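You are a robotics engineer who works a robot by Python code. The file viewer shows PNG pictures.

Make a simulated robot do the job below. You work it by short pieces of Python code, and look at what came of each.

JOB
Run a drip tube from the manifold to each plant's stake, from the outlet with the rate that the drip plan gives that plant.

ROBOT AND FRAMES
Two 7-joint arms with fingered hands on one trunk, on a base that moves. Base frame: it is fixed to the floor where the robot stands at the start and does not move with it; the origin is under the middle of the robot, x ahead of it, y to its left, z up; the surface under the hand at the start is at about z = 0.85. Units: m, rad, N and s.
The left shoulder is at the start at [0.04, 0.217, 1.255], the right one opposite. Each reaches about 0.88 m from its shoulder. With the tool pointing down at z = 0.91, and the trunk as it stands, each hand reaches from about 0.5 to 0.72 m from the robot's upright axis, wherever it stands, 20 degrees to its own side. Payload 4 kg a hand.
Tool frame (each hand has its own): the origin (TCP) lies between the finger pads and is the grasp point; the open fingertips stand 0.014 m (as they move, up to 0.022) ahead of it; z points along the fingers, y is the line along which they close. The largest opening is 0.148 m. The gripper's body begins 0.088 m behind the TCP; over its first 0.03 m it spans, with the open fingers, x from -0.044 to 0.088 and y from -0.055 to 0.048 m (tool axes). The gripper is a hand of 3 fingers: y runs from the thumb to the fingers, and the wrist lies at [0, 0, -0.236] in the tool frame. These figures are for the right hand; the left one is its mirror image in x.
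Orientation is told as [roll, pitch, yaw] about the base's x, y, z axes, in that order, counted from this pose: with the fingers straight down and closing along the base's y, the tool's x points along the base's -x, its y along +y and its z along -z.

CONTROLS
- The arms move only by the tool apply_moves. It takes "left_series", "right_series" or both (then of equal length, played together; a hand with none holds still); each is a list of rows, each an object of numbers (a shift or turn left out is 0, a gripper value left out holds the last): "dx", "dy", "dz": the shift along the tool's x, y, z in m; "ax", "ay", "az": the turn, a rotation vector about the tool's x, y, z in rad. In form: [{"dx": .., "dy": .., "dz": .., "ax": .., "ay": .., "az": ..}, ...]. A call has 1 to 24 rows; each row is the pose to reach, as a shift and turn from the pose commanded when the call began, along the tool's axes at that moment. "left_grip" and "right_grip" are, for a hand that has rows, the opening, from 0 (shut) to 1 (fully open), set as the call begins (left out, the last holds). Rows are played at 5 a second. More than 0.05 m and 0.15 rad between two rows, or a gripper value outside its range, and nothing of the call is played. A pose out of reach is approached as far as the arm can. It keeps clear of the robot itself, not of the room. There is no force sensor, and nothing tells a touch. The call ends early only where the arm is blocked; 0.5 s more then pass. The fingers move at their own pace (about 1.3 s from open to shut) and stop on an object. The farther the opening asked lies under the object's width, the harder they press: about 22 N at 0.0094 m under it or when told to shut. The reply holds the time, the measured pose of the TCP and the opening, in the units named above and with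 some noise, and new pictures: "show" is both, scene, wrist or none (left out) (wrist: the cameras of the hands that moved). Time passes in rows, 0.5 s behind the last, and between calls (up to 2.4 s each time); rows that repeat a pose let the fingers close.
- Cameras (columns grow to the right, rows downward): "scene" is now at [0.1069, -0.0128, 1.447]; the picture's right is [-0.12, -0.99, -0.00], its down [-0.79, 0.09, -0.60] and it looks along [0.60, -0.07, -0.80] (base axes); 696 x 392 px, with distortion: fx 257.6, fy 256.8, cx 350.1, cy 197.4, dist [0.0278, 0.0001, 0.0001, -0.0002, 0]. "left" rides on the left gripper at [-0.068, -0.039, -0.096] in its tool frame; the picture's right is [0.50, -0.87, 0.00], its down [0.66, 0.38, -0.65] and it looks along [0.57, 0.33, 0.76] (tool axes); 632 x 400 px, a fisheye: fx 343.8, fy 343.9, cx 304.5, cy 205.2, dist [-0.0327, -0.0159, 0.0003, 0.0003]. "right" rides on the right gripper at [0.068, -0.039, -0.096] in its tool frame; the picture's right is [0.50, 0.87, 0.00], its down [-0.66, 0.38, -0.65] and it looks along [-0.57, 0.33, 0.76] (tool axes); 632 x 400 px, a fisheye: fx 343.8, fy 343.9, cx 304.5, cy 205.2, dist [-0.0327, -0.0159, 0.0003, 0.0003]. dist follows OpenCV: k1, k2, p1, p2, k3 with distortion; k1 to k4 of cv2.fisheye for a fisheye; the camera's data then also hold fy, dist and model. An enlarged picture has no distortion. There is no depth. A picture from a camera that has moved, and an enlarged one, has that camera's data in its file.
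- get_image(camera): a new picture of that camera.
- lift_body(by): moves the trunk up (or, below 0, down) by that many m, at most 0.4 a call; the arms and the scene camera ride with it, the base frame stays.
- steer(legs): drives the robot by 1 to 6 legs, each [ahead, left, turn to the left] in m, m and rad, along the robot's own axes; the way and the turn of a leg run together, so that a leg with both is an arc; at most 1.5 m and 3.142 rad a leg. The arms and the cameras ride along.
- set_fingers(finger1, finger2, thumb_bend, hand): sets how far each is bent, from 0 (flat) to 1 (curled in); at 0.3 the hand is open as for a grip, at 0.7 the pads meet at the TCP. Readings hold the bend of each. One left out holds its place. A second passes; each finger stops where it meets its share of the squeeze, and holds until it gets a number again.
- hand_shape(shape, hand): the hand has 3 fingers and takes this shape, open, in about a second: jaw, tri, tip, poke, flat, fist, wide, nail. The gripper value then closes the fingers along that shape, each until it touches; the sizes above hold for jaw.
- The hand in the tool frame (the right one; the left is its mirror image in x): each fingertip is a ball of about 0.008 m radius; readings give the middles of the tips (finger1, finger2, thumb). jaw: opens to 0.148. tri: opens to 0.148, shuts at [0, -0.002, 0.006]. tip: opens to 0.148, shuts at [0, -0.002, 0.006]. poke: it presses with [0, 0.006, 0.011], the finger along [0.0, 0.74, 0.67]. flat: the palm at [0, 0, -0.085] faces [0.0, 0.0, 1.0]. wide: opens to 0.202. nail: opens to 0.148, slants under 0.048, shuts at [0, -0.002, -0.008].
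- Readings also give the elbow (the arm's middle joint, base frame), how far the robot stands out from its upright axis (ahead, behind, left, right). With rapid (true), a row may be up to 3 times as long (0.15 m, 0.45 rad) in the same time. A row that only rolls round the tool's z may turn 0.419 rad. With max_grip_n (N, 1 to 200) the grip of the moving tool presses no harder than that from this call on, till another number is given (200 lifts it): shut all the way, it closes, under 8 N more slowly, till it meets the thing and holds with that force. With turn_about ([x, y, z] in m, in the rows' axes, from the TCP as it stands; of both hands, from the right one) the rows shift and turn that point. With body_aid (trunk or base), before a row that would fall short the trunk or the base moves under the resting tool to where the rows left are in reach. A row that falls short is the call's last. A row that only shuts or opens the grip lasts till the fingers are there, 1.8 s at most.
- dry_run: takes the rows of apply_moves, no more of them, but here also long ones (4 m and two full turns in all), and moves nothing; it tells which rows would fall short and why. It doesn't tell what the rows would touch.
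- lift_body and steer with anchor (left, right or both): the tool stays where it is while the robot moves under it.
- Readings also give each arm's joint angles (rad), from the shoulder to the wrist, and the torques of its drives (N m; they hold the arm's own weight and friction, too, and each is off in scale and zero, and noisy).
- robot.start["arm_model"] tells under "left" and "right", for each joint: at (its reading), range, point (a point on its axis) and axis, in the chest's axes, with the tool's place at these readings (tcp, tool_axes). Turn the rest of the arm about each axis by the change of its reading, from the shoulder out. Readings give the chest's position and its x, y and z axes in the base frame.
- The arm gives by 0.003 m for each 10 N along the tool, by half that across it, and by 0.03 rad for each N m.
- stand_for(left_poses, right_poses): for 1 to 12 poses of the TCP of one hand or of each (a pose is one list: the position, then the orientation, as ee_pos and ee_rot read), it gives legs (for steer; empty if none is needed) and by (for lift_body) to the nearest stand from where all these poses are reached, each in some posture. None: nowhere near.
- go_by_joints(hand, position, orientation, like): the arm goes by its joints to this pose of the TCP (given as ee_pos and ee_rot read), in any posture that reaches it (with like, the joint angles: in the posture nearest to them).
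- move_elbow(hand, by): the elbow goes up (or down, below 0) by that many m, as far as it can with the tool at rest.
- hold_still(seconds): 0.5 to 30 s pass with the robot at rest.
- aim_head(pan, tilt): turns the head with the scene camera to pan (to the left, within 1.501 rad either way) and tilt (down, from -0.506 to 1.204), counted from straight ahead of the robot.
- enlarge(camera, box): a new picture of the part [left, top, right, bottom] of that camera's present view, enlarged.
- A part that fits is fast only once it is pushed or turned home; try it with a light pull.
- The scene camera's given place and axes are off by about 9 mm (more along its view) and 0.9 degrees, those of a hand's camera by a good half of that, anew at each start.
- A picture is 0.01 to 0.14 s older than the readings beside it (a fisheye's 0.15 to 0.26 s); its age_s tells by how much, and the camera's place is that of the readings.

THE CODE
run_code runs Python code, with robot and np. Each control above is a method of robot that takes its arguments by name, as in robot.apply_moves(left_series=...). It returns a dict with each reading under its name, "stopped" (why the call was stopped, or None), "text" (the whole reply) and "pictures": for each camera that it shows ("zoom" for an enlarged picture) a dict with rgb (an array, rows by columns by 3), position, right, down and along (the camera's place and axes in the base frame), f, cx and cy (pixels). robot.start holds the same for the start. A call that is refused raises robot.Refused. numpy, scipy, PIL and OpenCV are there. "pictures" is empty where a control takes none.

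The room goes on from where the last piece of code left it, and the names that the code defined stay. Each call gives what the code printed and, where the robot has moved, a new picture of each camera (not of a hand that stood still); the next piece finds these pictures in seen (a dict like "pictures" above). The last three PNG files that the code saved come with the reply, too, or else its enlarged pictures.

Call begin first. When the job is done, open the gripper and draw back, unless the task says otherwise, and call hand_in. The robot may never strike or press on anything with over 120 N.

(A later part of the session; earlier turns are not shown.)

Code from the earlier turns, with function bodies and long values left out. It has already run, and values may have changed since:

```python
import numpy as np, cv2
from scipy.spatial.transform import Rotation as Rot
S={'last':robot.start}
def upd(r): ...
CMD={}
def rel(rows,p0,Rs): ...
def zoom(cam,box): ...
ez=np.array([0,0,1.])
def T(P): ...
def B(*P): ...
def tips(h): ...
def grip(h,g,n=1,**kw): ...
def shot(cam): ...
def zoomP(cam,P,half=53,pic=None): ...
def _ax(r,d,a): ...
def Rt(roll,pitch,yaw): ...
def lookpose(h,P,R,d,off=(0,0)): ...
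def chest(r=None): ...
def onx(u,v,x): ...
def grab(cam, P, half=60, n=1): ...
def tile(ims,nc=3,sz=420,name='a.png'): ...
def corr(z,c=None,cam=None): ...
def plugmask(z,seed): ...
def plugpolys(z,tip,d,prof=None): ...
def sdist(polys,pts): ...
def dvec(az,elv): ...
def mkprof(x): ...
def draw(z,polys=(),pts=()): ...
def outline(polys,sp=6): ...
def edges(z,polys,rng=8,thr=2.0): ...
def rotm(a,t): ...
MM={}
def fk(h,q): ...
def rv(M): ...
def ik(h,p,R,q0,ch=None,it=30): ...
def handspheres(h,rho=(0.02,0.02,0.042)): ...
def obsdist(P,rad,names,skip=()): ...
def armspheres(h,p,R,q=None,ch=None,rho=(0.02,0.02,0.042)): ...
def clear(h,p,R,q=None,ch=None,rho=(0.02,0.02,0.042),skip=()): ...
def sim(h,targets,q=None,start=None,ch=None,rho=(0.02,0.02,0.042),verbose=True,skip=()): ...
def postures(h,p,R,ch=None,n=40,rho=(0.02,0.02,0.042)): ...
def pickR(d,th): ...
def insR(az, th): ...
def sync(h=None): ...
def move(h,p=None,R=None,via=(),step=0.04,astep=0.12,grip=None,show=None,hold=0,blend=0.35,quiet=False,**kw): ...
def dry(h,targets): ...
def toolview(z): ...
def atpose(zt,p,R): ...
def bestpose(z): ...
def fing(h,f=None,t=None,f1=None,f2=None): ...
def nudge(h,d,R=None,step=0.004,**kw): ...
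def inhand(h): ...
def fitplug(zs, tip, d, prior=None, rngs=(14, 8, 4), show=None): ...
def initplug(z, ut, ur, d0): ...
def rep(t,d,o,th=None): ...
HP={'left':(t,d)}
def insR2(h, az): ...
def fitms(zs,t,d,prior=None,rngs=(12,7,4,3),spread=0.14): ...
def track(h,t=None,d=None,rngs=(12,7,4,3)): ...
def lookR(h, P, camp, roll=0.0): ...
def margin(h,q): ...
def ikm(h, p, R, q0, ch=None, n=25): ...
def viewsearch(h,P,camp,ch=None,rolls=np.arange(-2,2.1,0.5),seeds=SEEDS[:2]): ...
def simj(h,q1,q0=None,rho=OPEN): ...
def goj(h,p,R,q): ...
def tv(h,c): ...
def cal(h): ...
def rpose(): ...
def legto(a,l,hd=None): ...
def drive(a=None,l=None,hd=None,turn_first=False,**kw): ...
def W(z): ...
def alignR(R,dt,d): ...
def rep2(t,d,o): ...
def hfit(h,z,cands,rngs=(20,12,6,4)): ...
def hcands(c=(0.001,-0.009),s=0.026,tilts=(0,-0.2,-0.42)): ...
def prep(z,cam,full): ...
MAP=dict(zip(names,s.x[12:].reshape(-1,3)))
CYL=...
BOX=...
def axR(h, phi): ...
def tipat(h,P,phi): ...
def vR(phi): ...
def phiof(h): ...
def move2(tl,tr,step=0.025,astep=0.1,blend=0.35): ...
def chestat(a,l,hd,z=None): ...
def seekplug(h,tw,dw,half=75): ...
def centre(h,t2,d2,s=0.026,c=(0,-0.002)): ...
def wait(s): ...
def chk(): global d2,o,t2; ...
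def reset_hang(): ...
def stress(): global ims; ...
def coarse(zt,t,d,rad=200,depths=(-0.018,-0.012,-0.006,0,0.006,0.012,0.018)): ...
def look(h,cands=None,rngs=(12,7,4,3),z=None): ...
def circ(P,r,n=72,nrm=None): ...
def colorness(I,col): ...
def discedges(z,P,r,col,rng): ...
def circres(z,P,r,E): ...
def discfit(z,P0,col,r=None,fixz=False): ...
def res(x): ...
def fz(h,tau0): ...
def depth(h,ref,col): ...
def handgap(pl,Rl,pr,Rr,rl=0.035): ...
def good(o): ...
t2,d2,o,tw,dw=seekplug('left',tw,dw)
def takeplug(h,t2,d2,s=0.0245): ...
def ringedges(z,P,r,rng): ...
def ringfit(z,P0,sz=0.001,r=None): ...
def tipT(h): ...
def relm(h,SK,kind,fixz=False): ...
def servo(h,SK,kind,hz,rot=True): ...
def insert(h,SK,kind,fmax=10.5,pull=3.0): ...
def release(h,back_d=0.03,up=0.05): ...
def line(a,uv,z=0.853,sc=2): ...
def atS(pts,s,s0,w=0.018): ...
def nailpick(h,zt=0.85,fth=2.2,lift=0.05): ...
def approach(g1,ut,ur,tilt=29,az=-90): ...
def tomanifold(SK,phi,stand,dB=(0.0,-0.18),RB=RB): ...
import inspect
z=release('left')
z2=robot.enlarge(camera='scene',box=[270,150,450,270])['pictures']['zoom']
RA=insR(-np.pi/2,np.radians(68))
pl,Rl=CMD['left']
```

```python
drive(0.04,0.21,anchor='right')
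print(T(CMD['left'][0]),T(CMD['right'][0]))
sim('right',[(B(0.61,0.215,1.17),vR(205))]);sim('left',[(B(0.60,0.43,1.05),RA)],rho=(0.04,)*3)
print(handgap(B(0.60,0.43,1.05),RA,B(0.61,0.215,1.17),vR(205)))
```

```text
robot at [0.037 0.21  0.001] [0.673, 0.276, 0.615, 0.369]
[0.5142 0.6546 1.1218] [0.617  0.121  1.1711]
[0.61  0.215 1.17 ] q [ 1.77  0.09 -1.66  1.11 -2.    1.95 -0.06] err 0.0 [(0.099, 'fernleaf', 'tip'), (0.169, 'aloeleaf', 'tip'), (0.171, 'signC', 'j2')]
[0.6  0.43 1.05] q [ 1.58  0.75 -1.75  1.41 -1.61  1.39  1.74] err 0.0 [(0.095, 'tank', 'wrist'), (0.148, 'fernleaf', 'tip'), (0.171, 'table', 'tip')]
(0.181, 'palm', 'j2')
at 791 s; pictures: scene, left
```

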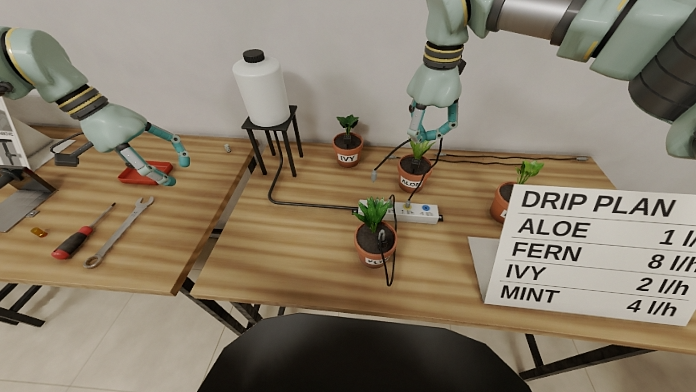

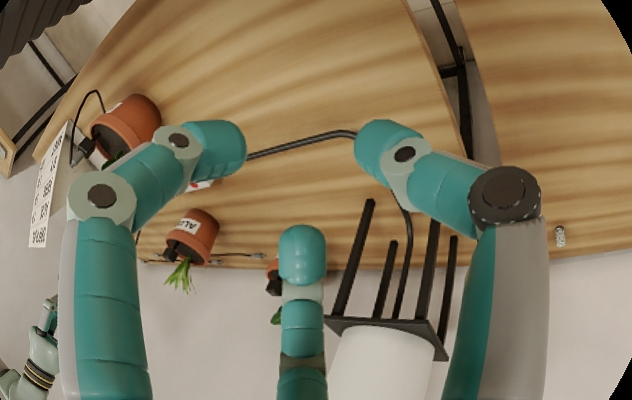

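```python
move('right',B(0.61,0.215,1.17),vR(205),step=0.012)
move('left',B(0.60,0.41,1.05),RA,step=0.03,grip=0.45);wait(2)
g1=grab('left',B(0.615,0.30,1.02),110);tile([g1['rgb']],1,700);print(g1['rgb'].shape)
```

```text
right at T [0.6105 0.2164 1.1698] err [ 0.0005  0.0014 -0.0002] aerr 0.004 q [ 1.78  0.1  -1.66  1.13 -1.99  1.94 -0.04]
left at T [0.6    0.4087 1.0484] err [-0.     -0.0013 -0.0016] aerr 0.003 q [ 1.55  0.74 -1.72  1.44 -1.64  1.37  1.8 ]
(632, 632, 3)
at 798 s; pictures: scene, right, left, a.png
```

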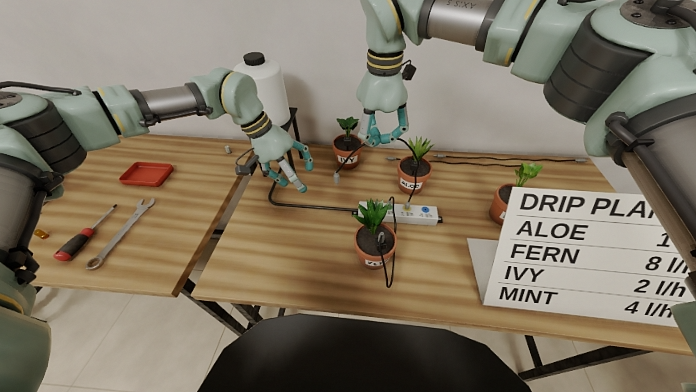

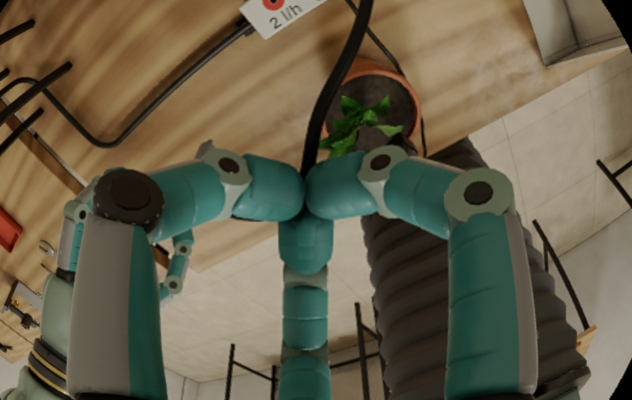

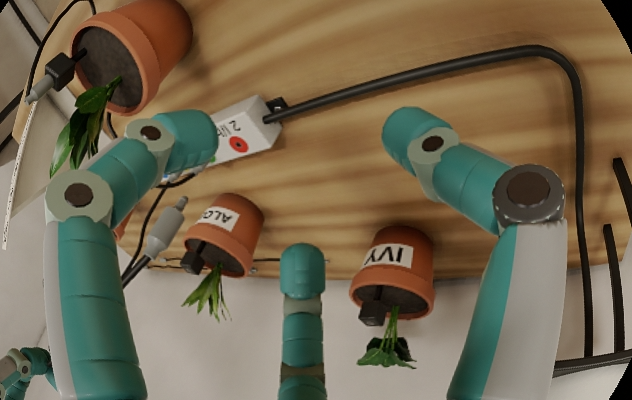

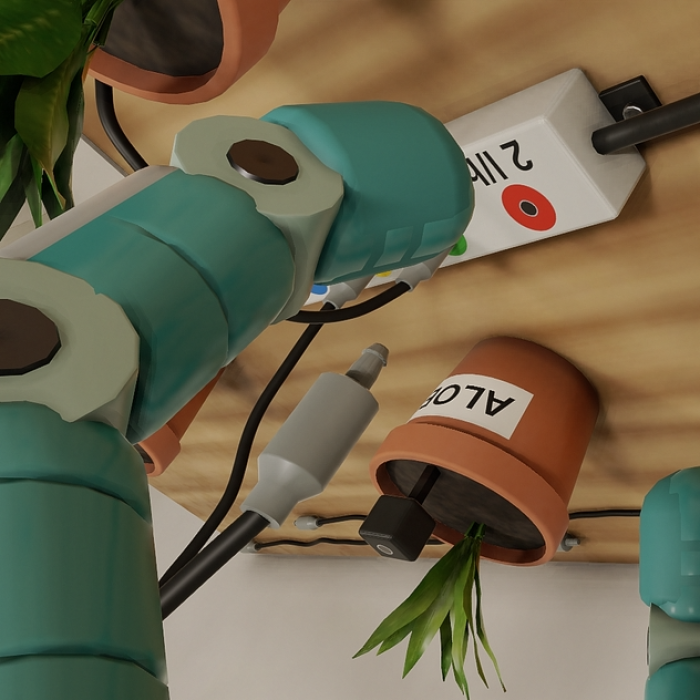

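```python
t2,d2=approach(g1,(343,312),(233,466),tilt=22);tile([o['ims'][0]] if 'ims' in o else [],1,500) if False else None
t2,d2,o=look('left',[(t2,d2)]);tile([S['im']],1,600)
```

```text
[0.6069 0.308  1.0264] [-0.0134  0.0249 -0.9996] [87] 0.08 85
dir in tool [-0.0134 -0.3975  0.9175] (0.067, 'palm', 'j2')
[0.6072 0.3096 1.0564] q [ 1.55  0.53 -1.71  1.4  -1.68  1.34  2.  ] err 0.0 [(0.037, 'fernleaf', 'tip'), (0.103, 'tank', 'wrist'), (0.12, 'fernpot', 'tip')]
left at T [0.6076 0.3456 1.0569] err [0.0004 0.001  0.0005] aerr 0.002 q [ 1.55  0.61 -1.71  1.44 -1.67  1.35  1.93]
tool [-0.0017  0.0225  0.0402] [-0.0122 -0.391   0.9203] world [0.6051 0.3101 1.0276] [-0.0128  0.0174 -0.9998] [172] 0.47 140
tip [-0.0018  0.0225  0.0402] tilt x,y [ -0.7 -23.1] at tips s 0.0372 xy [-0.0013  0.0371] [138] 0.44 117
at 799 s; pictures: scene, left, a.png
```

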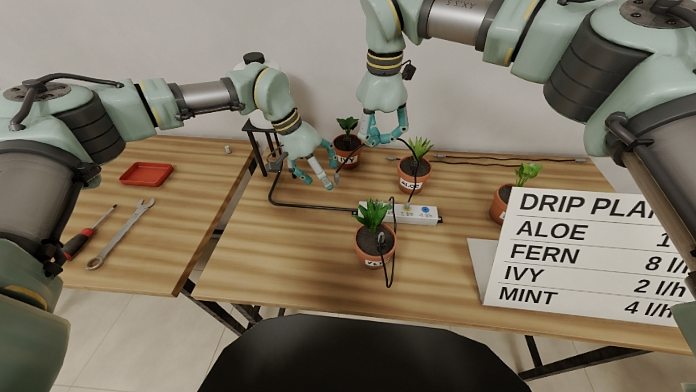

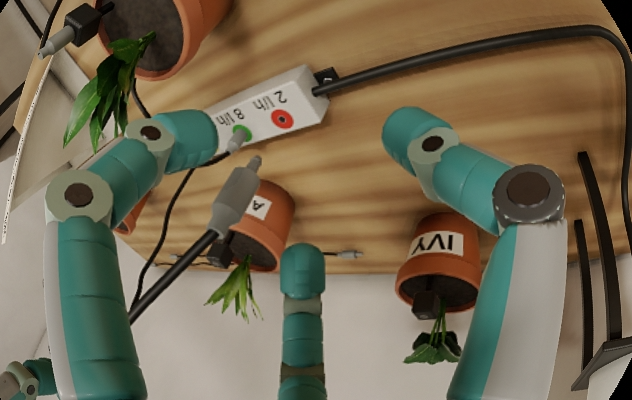

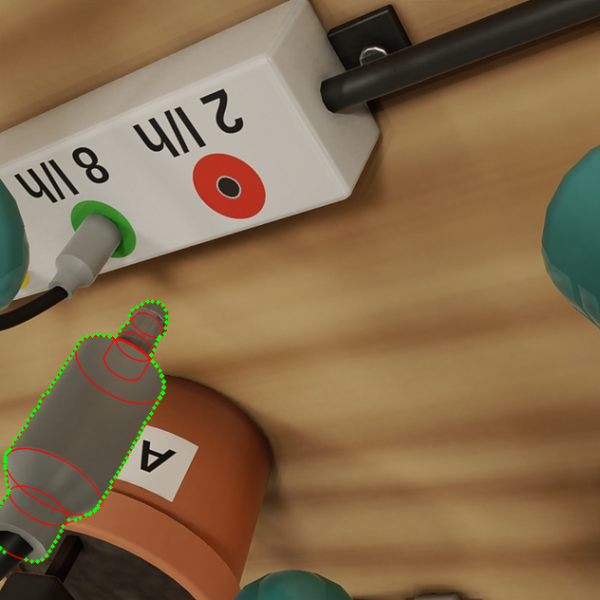

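```python
ok=takeplug('left',t2,d2);print(ok)
```

```text
tip [-0.0007 -0.01    0.029 ] tilt x,y [ -0.5 -22.4] at tips s 0.0248 xy [-0.0005 -0.0005] [155] 0.11 148
tip [-0.0005 -0.01    0.0291] tilt x,y [ -0.3 -22.3] at tips s 0.025 xy [-0.0004 -0.0005] [139] 0.38 131
left tri 0.0113 [0.67, 0.67, 0.67] [[-0.0108, 0.0062, 0.0062], [0.0122, 0.0061, 0.0062], [-0.0005, -0.0132, 0.0062]]
tip [-0.0006 -0.0055  0.0302] tilt x,y [ -1.9 -13.1] at tips s 0.0248 xy [0.0002 0.0002] [108] 0.48 92
True
at 810 s; pictures: scene, left, a.png
```

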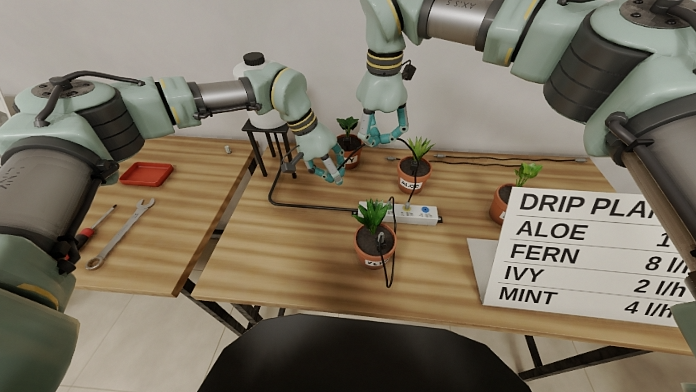

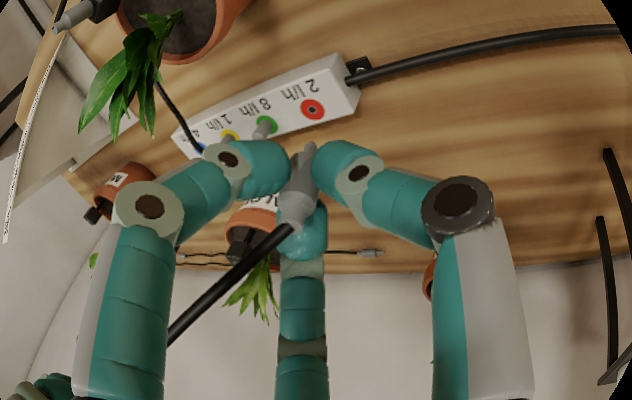

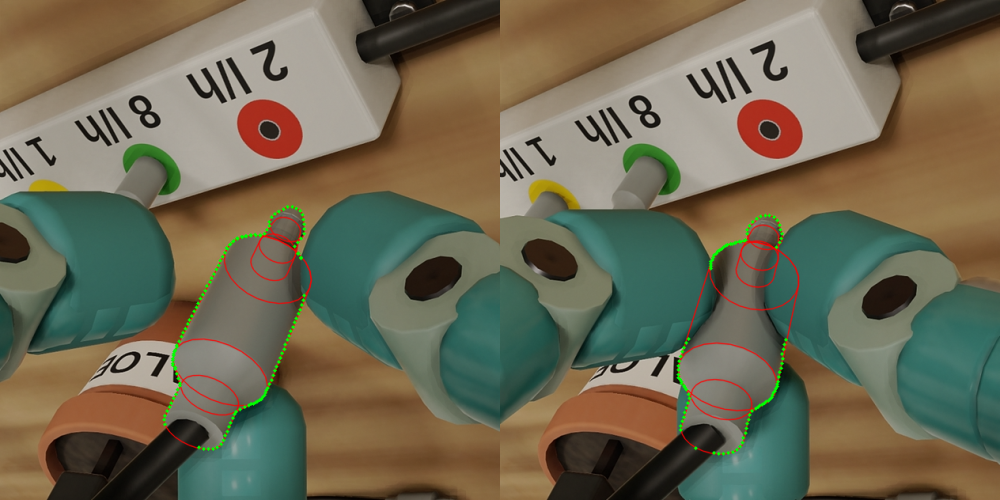

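```python
t2,d2=HP['left'];ims=[]
nudge('left',B(0,-0.005,0.065),step=0.01);chk()
grip('right',0.35,n=6);wait(1)
move('right',B(0.50,-0.05,1.32),vR(170),via=[(B(0.60,0.19,1.25),vR(205))],step=0.025)
chk();HP['left']=(t2,d2);tile(ims,2,450)
SK=MAP['aloe']
for st in [(0.12,0.05,0.0),(0.11,0.10,-0.3),(0.10,0.15,-0.45),(0.10,0.05,-0.45)]:
    for phi in (228,):
        ch=chestat(*st);print(st,phi)
        q=np.array(S['last']['left_joint angles']);tl=tipat('left',SK+ez*0.15,phi)
        for i in range(5):q,e=ik('left',*tl,q,ch)
        sim('left',[tipat('left',SK-ez*0.015,phi)],q=q,start=tl,ch=ch,rho=(0.013,)*3,skip=('aloestake',))
```

```text
left at T [0.6074 0.3075 1.123 ] err [0.0018 0.0017 0.0002] aerr 0.001 q [ 1.66  0.55 -1.68  1.45 -1.65  1.45  2.  ]
left tri 0.0125 [0.67, 0.67, 0.66] [[-0.0108, 0.0062, 0.0062], [0.0111, 0.0068, 0.0067], [0.0006, -0.0134, 0.0054]]
tip [-0.0004 -0.0052  0.0302] tilt x,y [ -1.9 -13.2] at tips s 0.0249 xy [0.0004 0.0005] [105] 0.47 88
right at T [ 0.5026 -0.0539  1.3171] err [ 0.0026 -0.0039 -0.0029] aerr 0.002 q [ 2.15  0.8  -1.69  1.68 -1.97  2.29  0.24]
left tri 0.0131 [0.68, 0.68, 0.66] [[-0.0108, 0.0062, 0.0062], [0.0121, 0.005, 0.0048], [-0.0002, -0.0127, 0.0052]]
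tip [ 0.0002 -0.0048  0.0303] tilt x,y [ -1.3 -11.3] at tips s 0.0248 xy [0.0007 0.0001] [104] 0.47 86
(0.12, 0.05, 0.0) 228
[0.7556 0.0951 1.0023] q [ 1.44 -0.13 -1.92  0.19 -1.62  1.74  0.59] err 0.002 [(-0.011, 'aloeleaf', 'j2'), (0.041, 'aloepot', 'tip'), (0.122, 'man', 'tip')]
(0.11, 0.1, -0.3) 228
[0.7556 0.0951 1.0023] q [ 1.51  0.4  -1.84  0.91 -1.67  1.52  1.14] err 0.0 [(-0.011, 'aloeleaf', 'j2'), (0.041, 'aloepot', 'tip'), (0.122, 'man', 'tip')]
(0.1, 0.15, -0.45) 228
[0.7556 0.0951 1.0023] q [ 1.51  0.51 -1.84  0.98 -1.68  1.49  1.25] err 0.0 [(-0.011, 'aloeleaf', 'j2'), (0.041, 'aloepot', 'tip'), (0.122, 'man', 'tip')]
(0.1, 0.05, -0.45) 228
[0.7556 0.0951 1.0023] q [ 1.53  0.75 -1.86  1.17 -1.69  1.47  1.2 ] err 0.0 [(-0.011, 'aloeleaf', 'j2'), (0.041, 'aloepot', 'tip'), (0.122, 'man', 'tip')]
at 818 s; pictures: scene, right, left, a.png
```

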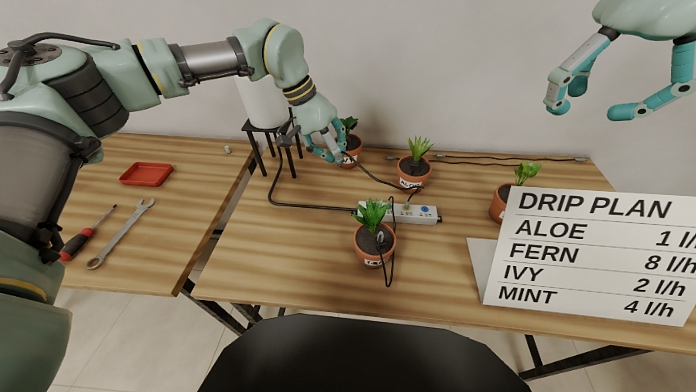

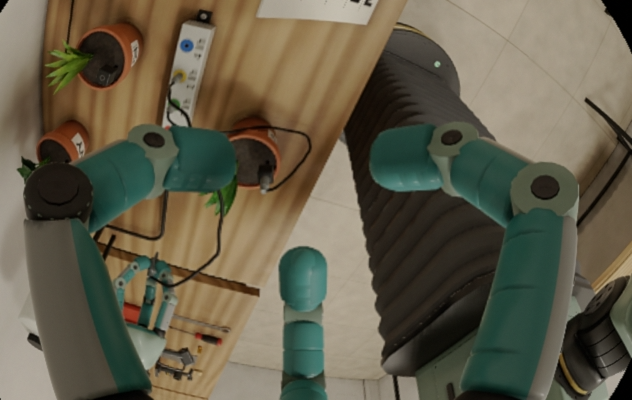

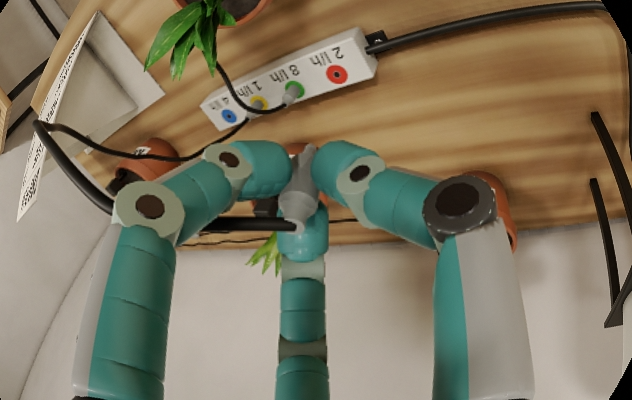

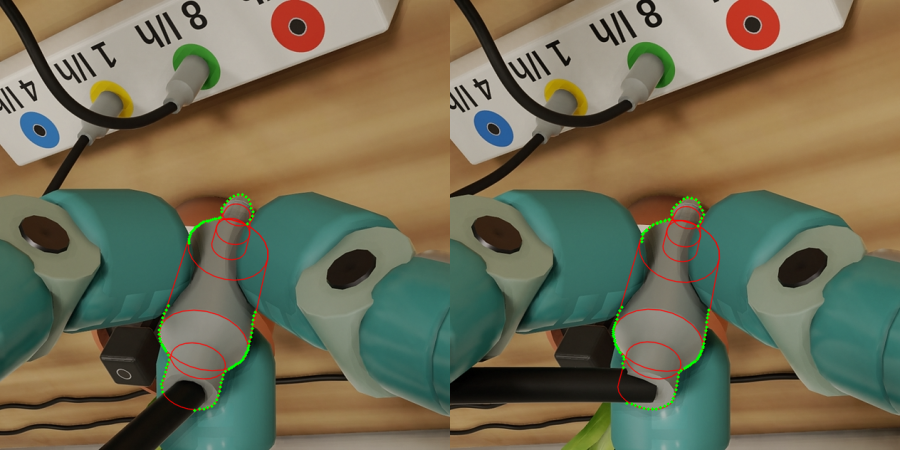

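```python
ims=[]
move('left',*tipat('left',B(0.62,0.20,1.19),255),step=0.015,astep=0.06)
if chk():
    HP['left']=(t2,d2)
    drive(0.085,0.07,-0.42,anchor='left');chk()
print(T(CMD['left'][0]),T(CMD['right'][0]),S['last']['left_joint angles'])
upd(robot.aim_head(pan=0.42,tilt=0.85));tile(ims,2,450)
```

```text
left at T [0.6191 0.2031 1.2201] err [-0.0004  0.0017 -0.0006] aerr 0.005 q [ 1.88  0.14 -1.76  1.07 -1.63  1.76  1.67]
left tri 0.0131 [0.68, 0.68, 0.66] [[-0.0108, 0.0062, 0.0062], [0.0121, 0.005, 0.0048], [-0.0002, -0.0127, 0.0052]]
tip [ 0.0004 -0.0044  0.0305] tilt x,y [ -1.  -10.6] at tips s 0.0249 xy [0.0008 0.0001] [103] 0.44 93
robot at [ 0.081  0.071 -0.418] [0.546, 0.276, 0.613, 0.528]
left tri 0.0131 [0.68, 0.68, 0.66] [[-0.0108, 0.0062, 0.0062], [0.0121, 0.005, 0.0048], [-0.0002, -0.0127, 0.0052]]
tip [ 0.0003 -0.0045  0.0301] tilt x,y [ -0.5 -10.1] at tips s 0.0244 xy [ 0.0005 -0.0002] [101] 0.38 91
[0.6196 0.205  1.2177] [ 0.3993 -0.3577  1.3184] [2.087, 1.164, -1.836, 1.89, -1.805, 1.868, 1.861]
at 831 s; pictures: scene, right, left, a.png
```

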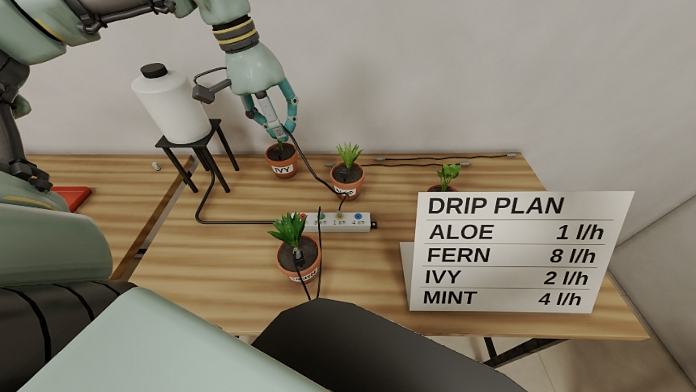

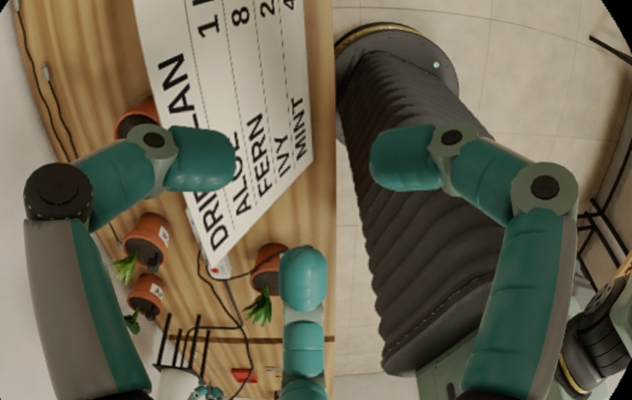

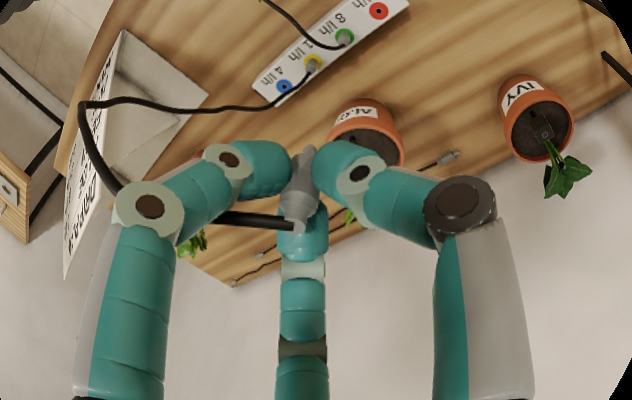

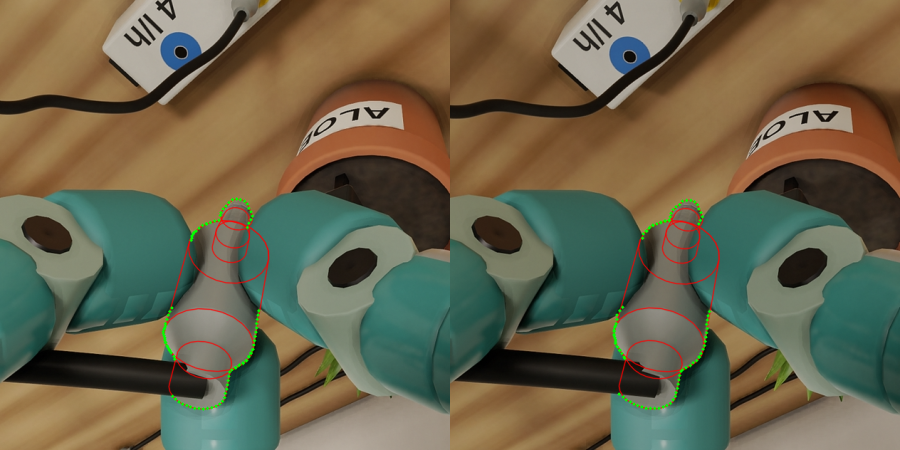

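```python
SK=MAP['aloe'];ims=[];HP['left']=(t2,d2)
sim('left',[tipat('left',SK+ez*0.17,230),tipat('left',SK+ez*0.0,230)],rho=(0.013,)*3,skip=('aloestake',))
move('left',*tipat('left',SK+ez*0.17,230),step=0.015,astep=0.06);ok=chk()
if ok:
    HP['left']=(t2,d2);move('left',*tipat('left',SK+ez*0.07,230),step=0.015);ok=chk()
if ok:
    HP['left']=(t2,d2);move('left',*tipat('left',SK+ez*0.035,230),step=0.01);wait(0.6)
    P,tw,dw=relm('left',SK,'ring');ims.append(S['im'])
tile(ims,3,450)
```

```text
[0.7555 0.0946 1.187 ] q [ 1.88  0.61 -1.92  1.02 -1.69  1.87  1.06] err 0.0 [(0.121, 'aloeleaf', 'tip'), (0.151, 'fernleaf', 'tip'), (0.164, 'wall', 'wrist')]
[0.7555 0.0946 1.017 ] q [ 1.56  0.62 -1.86  1.03 -1.7   1.54  1.18] err 0.0 [(-0.006, 'aloeleaf', 'j3'), (0.056, 'aloepot', 'tip'), (0.134, 'man', 'tip')]
left at T [0.7561 0.0907 1.187 ] err [ 0.0006 -0.0039  0.    ] aerr 0.005 q [ 1.88  0.63 -1.89  1.06 -1.71  1.87  1.08]
left tri 0.0131 [0.68, 0.68, 0.66] [[-0.0108, 0.0062, 0.0062], [0.0121, 0.005, 0.0048], [-0.0002, -0.0127, 0.0052]]
tip [ 0.0004 -0.0043  0.0302] tilt x,y [ -0.6 -10. ] at tips s 0.0246 xy [ 0.0007 -0.0001] [100] 0.45 83
left at T [0.7564 0.0932 1.0892] err [ 0.001  -0.0016  0.0021] aerr 0.005 q [ 1.69  0.66 -1.85  1.1  -1.72  1.67  1.18]
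left tri 0.0131 [0.68, 0.68, 0.66] [[-0.0108, 0.0062, 0.0062], [0.0121, 0.005, 0.0048], [-0.0002, -0.0127, 0.0052]]
tip [ 0.0004 -0.0044  0.03  ] tilt x,y [-0.3 -9.8] at tips s 0.0244 xy [ 0.0005 -0.0002] [104] 0.44 93
left at T [0.7547 0.094  1.0514] err [-0.0007 -0.0005 -0.0006] aerr 0.001 q [ 1.62  0.66 -1.84  1.1  -1.73  1.61  1.2 ]
tip [ 0.0004 -0.0044  0.03  ] tilt x,y [ -0.3 -10. ] at tips s 0.0244 xy [ 0.0005 -0.0002] [103] 0.43 89
  hole [0.7572 0.0931 0.9869] tip-hole mm [-2.2  1.1 35.6] lean deg [0.1 0.1] edges 48 0.21 plug ok True
at 839 s; pictures: scene, left, a.png
```

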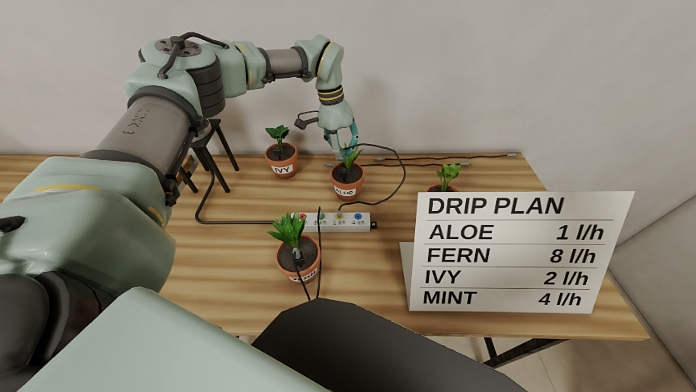

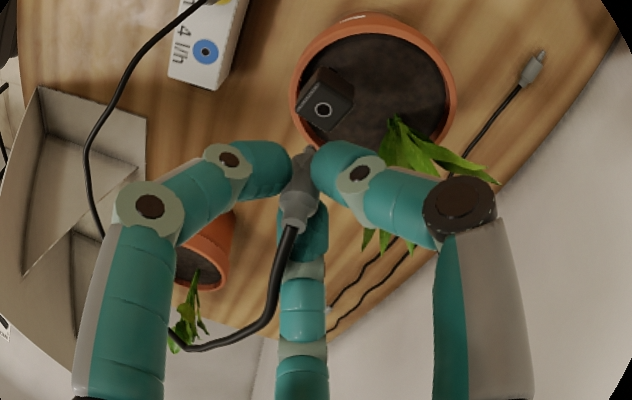

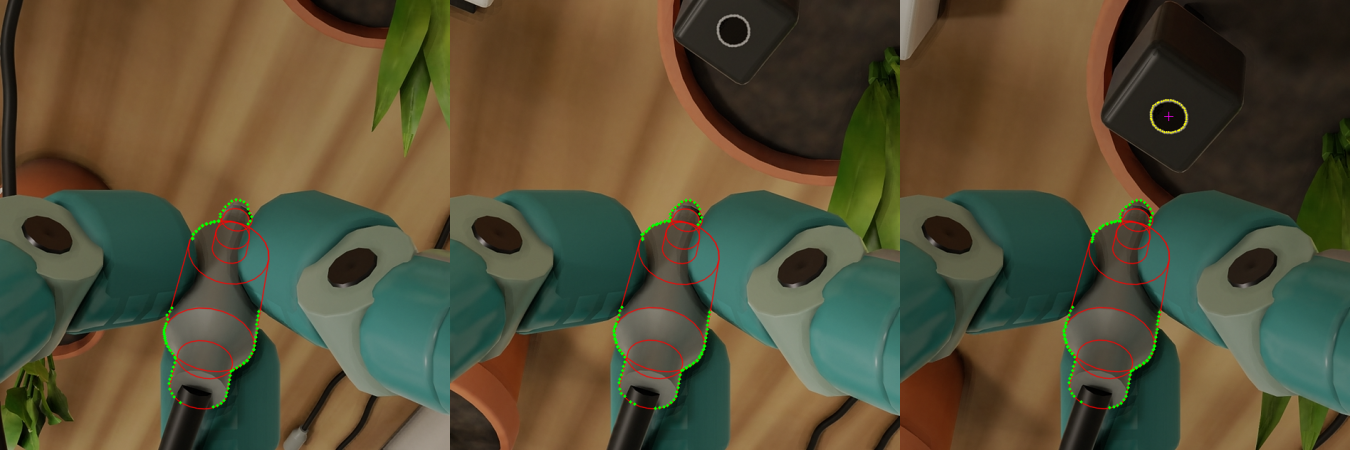

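```python
SK=P.copy();SK[2]=MAP['aloe'][2]
SK=servo('left',SK,'ring',0.012);wait(0.5);SK=servo('left',SK,'ring',0.007,False);wait(0.5);SK=servo('left',SK,'ring',0.002,False);wait(0.5)
P,tw,dw=relm('left',SK,'ring');tile([S['im']],1,600)
```

```text
tip [ 0.0004 -0.0044  0.0301] tilt x,y [-0.2 -9.8] at tips s 0.0244 xy [ 0.0005 -0.0002] [102] 0.42 88
  hole [0.7572 0.0931 0.9869] tip-hole mm [-2.2  1.  35.6] lean deg [ 0. -0.] edges 48 0.21 plug ok True
tip [ 0.0005 -0.0043  0.0302] tilt x,y [-0.4 -9.9] at tips s 0.0246 xy [ 0.0007 -0.0001] [103] 0.45 86
  hole [0.7568 0.0946 0.9869] tip-hole mm [ 0.4 -1.6 11.9] lean deg [-0.1  0.2] edges 48 0.3 plug ok True
tip [ 0.0004 -0.0044  0.0301] tilt x,y [-0.3 -9.9] at tips s 0.0244 xy [ 0.0005 -0.0002] [103] 0.47 87
  hole [0.7571 0.0932 0.987 ] tip-hole mm [-0.4  1.5  7.1] lean deg [-0.   0.1] edges 41 0.32 plug ok True
tip [ 0.0004 -0.0044  0.0301] tilt x,y [-0.3 -9.8] at tips s 0.0245 xy [ 0.0006 -0.0002] [103] 0.47 89
  hole [0.7572 0.0939 0.9869] tip-hole mm [-0.  -0.7  2. ] lean deg [-0.  0.] edges 31 0.3 plug ok True
at 844 s; pictures: scene, left, a.png
```

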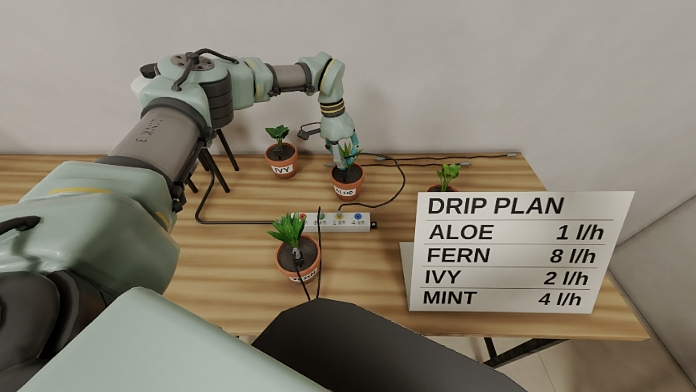

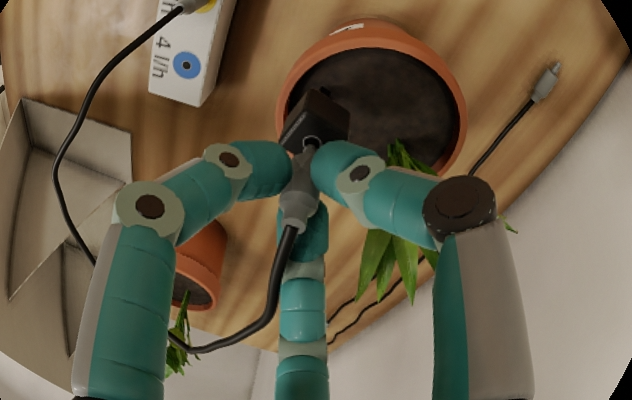

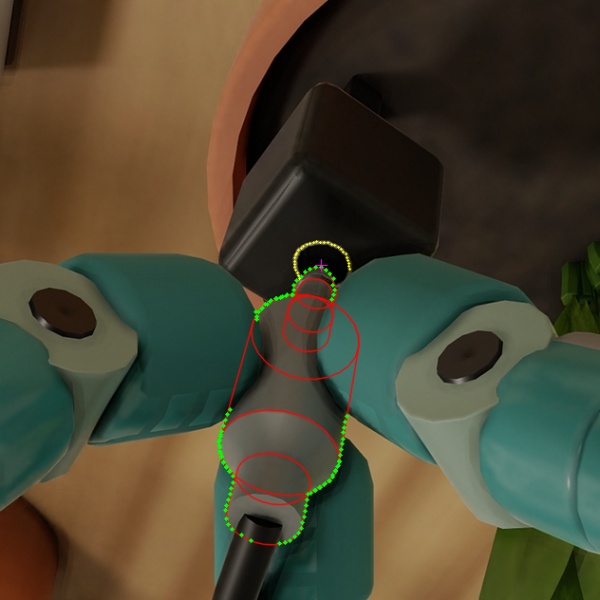

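```python
ok=insert('left',SK,'ring');print(ok)
```

```text
tip [ 0.0004 -0.0044  0.0301] tilt x,y [-0.3 -9.8] at tips s 0.0244 xy [ 0.0005 -0.0002] [102] 0.4 88
  hole [0.7571 0.0939 0.987 ] tip-hole mm [-0.  -0.7  2. ] lean deg [-0.1  0. ] edges 31 0.3 plug ok True
tip [ 0.0004 -0.0044  0.0301] tilt x,y [-0.3 -9.8] at tips s 0.0244 xy [ 0.0005 -0.0002] [102] 0.42 87
  hole [0.7571 0.0943 0.987 ] tip-hole mm [-0.  -0.7  2. ] lean deg [-0.  0.] edges 31 0.3 plug ok True
tip [ 0.0004 -0.0044  0.0301] tilt x,y [-0.3 -9.9] at tips s 0.0244 xy [ 0.0006 -0.0002] [102] 0.46 88
  hole [0.7572 0.0948 0.987 ] tip-hole mm [-0.  -0.7  2. ] lean deg [-0.   0.1] edges 31 0.29 plug ok True
tip [ 0.0004 -0.0044  0.03  ] tilt x,y [-0.3 -9.9] at tips s 0.0244 xy [ 0.0005 -0.0002] [105] 0.4 87
  hole [0.7565 0.0936 0.987 ] tip-hole mm [0.7 0.9 2.1] lean deg [0.  0.1] edges 29 0.3 plug ok True
tip [ 0.0004 -0.0044  0.0301] tilt x,y [-0.3 -9.8] at tips s 0.0244 xy [ 0.0006 -0.0002] [105] 0.44 89
  hole [0.7566 0.0935 0.987 ] tip-hole mm [0.2 0.5 2. ] lean deg [-0.  0.] edges 29 0.32 plug ok True
tip [ 0.0004 -0.0044  0.0301] tilt x,y [-0.4 -9.9] at tips s 0.0245 xy [ 0.0006 -0.0002] [105] 0.38 90
  hole [0.757  0.0952 0.987 ] tip-hole mm [-0.2 -1.2 -0. ] lean deg [-0.1  0.1] edges 28 0.37 plug ok True
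cmd depth -0.0 slip -0.0 est -0.2 F [-0.2  0.5  0.6]
tip [ 0.0005 -0.0042  0.0299] tilt x,y [ 0.  -9.5] at tips s 0.0243 xy [ 0.0004 -0.0003] [103] 0.48 85
  hole [0.757  0.0957 0.987 ] tip-hole mm [-0.1 -1.2 -1.8] lean deg [-0.  -0.5] edges 23 0.34 plug ok True
cmd depth 2.0 slip 0.2 est 1.6 F [-0.   0.1  0.6]
tip [ 0.0005 -0.0041  0.0302] tilt x,y [-0.8 -9.6] at tips s 0.0246 xy [0.0008 0.    ] [95] 0.4 80
  hole [0.7565 0.0957 0.987 ] tip-hole mm [ 0.3 -0.8 -4.1] lean deg [-0.5  0.2] edges 23 0.33 plug ok True
cmd depth 4.0 slip -0.1 est 3.3 F [-0.3 -0.2  2.1]
cmd depth 6.0 slip 0.9 est 3.9 F [ 0. -0.  3.]
cmd depth 8.0 slip 0.5 est 6.1 F [-0.4 -0.   3.5]
cmd depth 10.0 slip 0.8 est 7.1 F [-0.3  0.2  5.1]
cmd depth 12.0 slip 0.9 est 8.7 F [-0.3  0.4  6.1]
cmd depth 14.0 slip 1.5 est 9.3 F [-0.   0.6  7.9]
cmd depth 15.5 slip 1.5 est 11.8 F [ 0.2 -0.6  5.5]
cmd depth 17.0 slip 1.6 est 12.7 F [-0.   0.1  6.8]
cmd depth 18.5 slip 1.5 est 13.4 F [0.3 0.5 8.9]
 up 2 F [ 1.2 -0.3  6.4]
 up 4 F [ 1.4 -0.8  3.5]
 up 6 F [ 1.4 -1.2  1.5]
 up 8 F [ 1.2 -1.5 -0.8]
 up 10 F [ 1.1 -0.9 -4.5]
rest F [-0.3  0.3 -2.3]
True
at 855 s; pictures: scene, left, a.png
```

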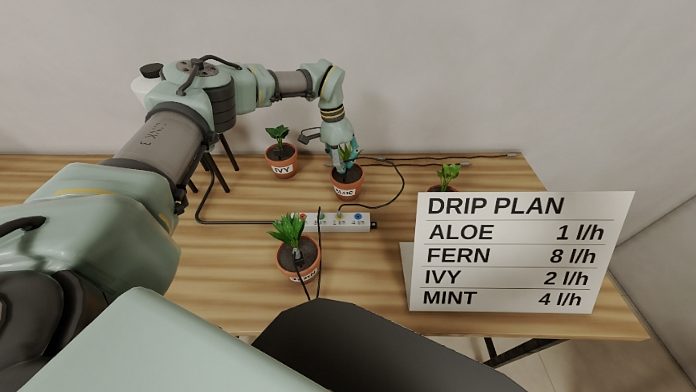

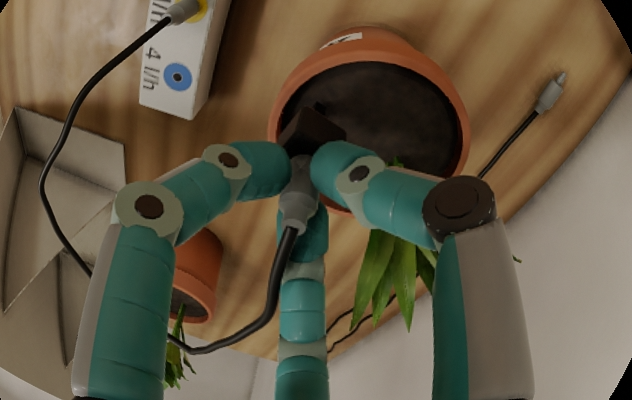

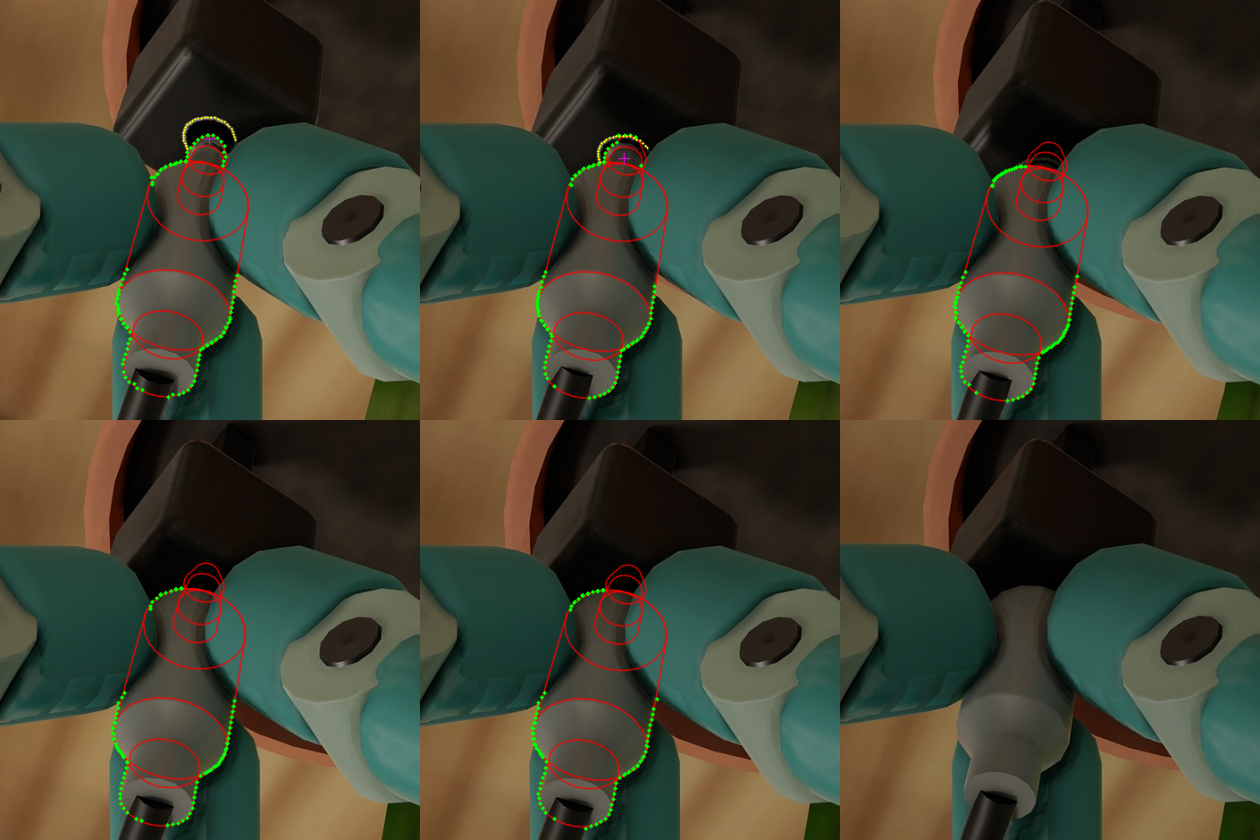

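```python
z=release('left',back_d=0.02,up=0.07);wait(1)
z2=robot.enlarge(camera='scene',box=[280,120,460,250])['pictures']['zoom']
tile([z['rgb'],z2['rgb']],2,650);print(T(CMD['left'][0]))
```

```text
[0.7752 0.1168 1.1052]
at 861 s; pictures: scene, left, a.png
```

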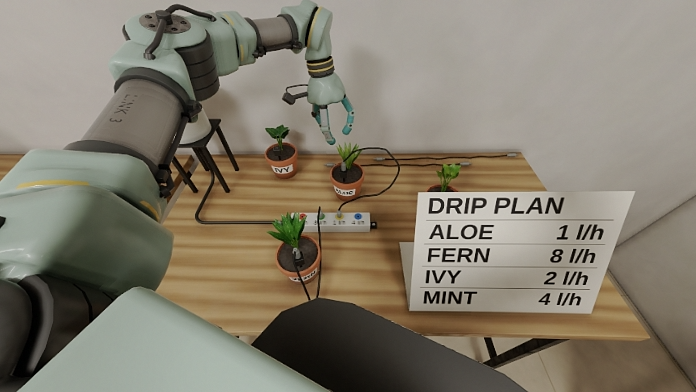

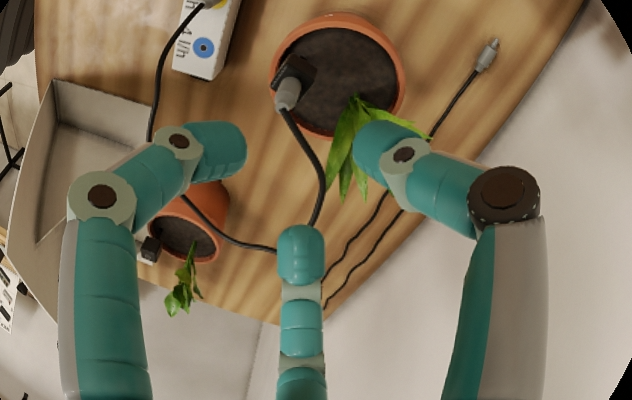

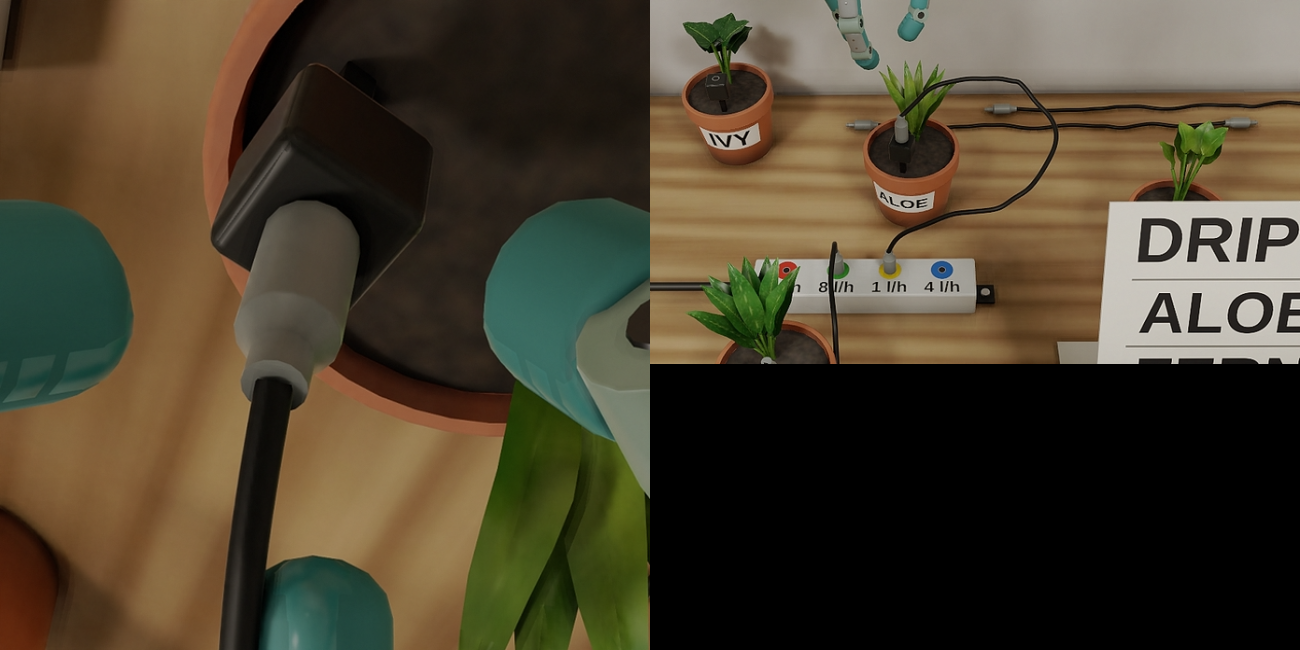

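```python
move('left',B(0.58,0.22,1.28),vR(250),via=[(B(0.77,0.13,1.20),CMD['left'][1])],step=0.03)
print(chest()[0],S['last']['right_joint angles'],MM['right']['lo'],MM['right']['hi'])
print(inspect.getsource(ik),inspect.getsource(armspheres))
def tR(phi,tilt,az=0):
    ax=B(-np.sin(np.radians(az)),np.cos(np.radians(az)),0)
    return Rot.from_rotvec(-ax*np.radians(tilt)).as_matrix()@vR(phi)
print(T(tR(0,15)[:,2]))
```

```text
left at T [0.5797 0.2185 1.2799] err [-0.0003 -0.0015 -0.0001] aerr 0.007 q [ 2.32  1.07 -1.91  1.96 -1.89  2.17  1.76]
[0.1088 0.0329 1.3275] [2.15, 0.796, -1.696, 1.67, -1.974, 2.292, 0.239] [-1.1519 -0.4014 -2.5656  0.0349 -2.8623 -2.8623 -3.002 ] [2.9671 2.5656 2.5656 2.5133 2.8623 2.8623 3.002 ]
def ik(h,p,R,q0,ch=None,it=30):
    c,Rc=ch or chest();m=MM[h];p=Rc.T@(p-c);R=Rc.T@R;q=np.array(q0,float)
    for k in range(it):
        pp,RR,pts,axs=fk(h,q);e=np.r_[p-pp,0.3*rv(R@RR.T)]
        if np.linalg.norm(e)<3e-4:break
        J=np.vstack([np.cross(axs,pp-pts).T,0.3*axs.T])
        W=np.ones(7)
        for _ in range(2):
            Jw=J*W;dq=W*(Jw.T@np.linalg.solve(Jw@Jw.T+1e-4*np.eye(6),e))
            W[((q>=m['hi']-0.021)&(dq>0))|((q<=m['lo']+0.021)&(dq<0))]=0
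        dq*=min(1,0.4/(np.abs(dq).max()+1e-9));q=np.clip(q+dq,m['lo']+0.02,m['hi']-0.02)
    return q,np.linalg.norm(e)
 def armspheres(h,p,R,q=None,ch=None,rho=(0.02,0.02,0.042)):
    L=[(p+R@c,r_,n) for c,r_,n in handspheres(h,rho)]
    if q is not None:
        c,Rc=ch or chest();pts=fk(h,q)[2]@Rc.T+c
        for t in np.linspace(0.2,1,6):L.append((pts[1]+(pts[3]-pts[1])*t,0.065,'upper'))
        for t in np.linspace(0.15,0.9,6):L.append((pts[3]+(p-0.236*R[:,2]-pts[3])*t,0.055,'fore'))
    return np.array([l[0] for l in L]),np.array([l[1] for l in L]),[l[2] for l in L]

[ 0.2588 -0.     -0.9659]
at 864 s; pictures: scene, left
```

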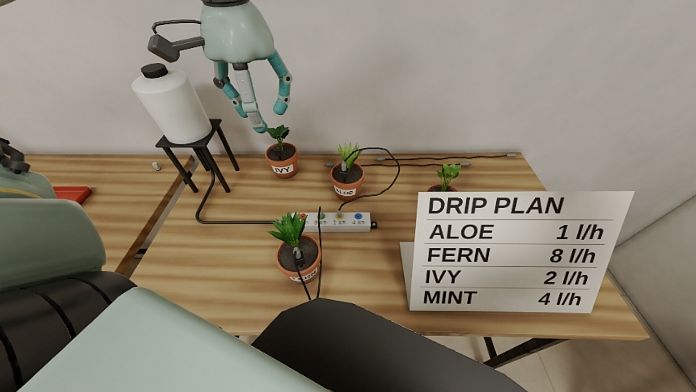

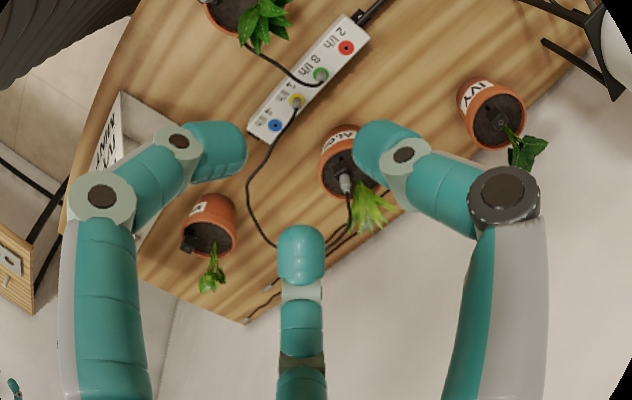

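```python
c,Rc=chest();q=np.array(S['last']['right_joint angles']);print('shoulder',T(c+Rc@fk('right',q)[2][1]))
q0=np.array([1.5,0.3,-1.5,1.0,-1.8,1.5,-2.0])
for name,tg in (('t3',(0.925,-0.18)),('t2',(0.965,-0.37))):
  for hd in (0.8,1.1,1.4):
    for tilt in (0,8,15,22):
        best=None
        for l in (-0.3,-0.2,-0.1):
            ch=chestat(0.09,l,hd);R=tR(0,tilt);p=B(*tg,0.855)
            qq,e=ik('right',B(tg[0]-0.1,tg[1],0.95),R,q0,ch,60)
            qq,e=ik('right',p,R,qq,ch,60)
            cl=sorted([x for x in clear('right',p,R,qq,ch,(0.02,0.02,0.042),('table',))])[:2]
            if e<0.002 and(best is None or cl[0][0]>best[0][0][0]):best=(cl,l,np.round(qq,2))
        print(name,hd,tilt,best)
```

```text
shoulder [ 0.0329 -0.1376  1.3289]
t3 0.8 0 None
t3 0.8 8 None
t3 0.8 15 None
t3 0.8 22 ([(0.018, 'mintleaf', 'fore'), (0.038, 'signC', 'upper')], -0.1, array([ 1.13,  0.94, -1.85,  0.71, -1.71,  0.76, -2.64]))
t3 1.1 0 None
t3 1.1 8 None
t3 1.1 15 ([(0.048, 'mintleaf', 'fore'), (0.049, 'wall', 'j2')], -0.1, array([ 1.12,  1.28, -2.18,  0.78, -1.08,  0.66, -2.89]))
t3 1.1 22 ([(0.034, 'mintleaf', 'fore'), (0.054, 'wall', 'j2')], -0.1, array([ 1.25,  1.32, -2.35,  0.98, -1.36,  0.42, -2.45]))
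t3 1.4 0 None
t3 1.4 8 ([(0.033, 'signC', 'upper'), (0.043, 'wall', 'j2')], -0.3, array([ 0.61,  1.2 , -1.19,  0.39, -1.55,  1.13, -2.98]))
t3 1.4 15 ([(0.049, 'wall', 'j2'), (0.051, 'mintleaf', 'fore')], -0.3, array([ 1.09,  1.31, -2.24,  0.75, -1.03,  0.67, -2.65]))
t3 1.4 22 ([(0.036, 'mintleaf', 'fore'), (0.054, 'wall', 'j2')], -0.2, array([ 1.23,  1.5 , -2.51,  1.05, -1.23,  0.3 , -2.29]))
t2 0.8 0 None
t2 0.8 8 None
t2 0.8 15 None
t2 0.8 22 None
t2 1.1 0 None
t2 1.1 8 None
t2 1.1 15 None
t2 1.1 22 ([(0.014, 'wall', 'j2'), (0.051, 'signC', 'upper')], -0.3, array([ 1.  ,  1.19, -2.07,  0.59, -1.02,  0.6 , -2.94]))
t2 1.4 0 None
t2 1.4 8 None
t2 1.4 15 None
t2 1.4 22 None
at 864 s; pictures: none, as the robot has not moved
```

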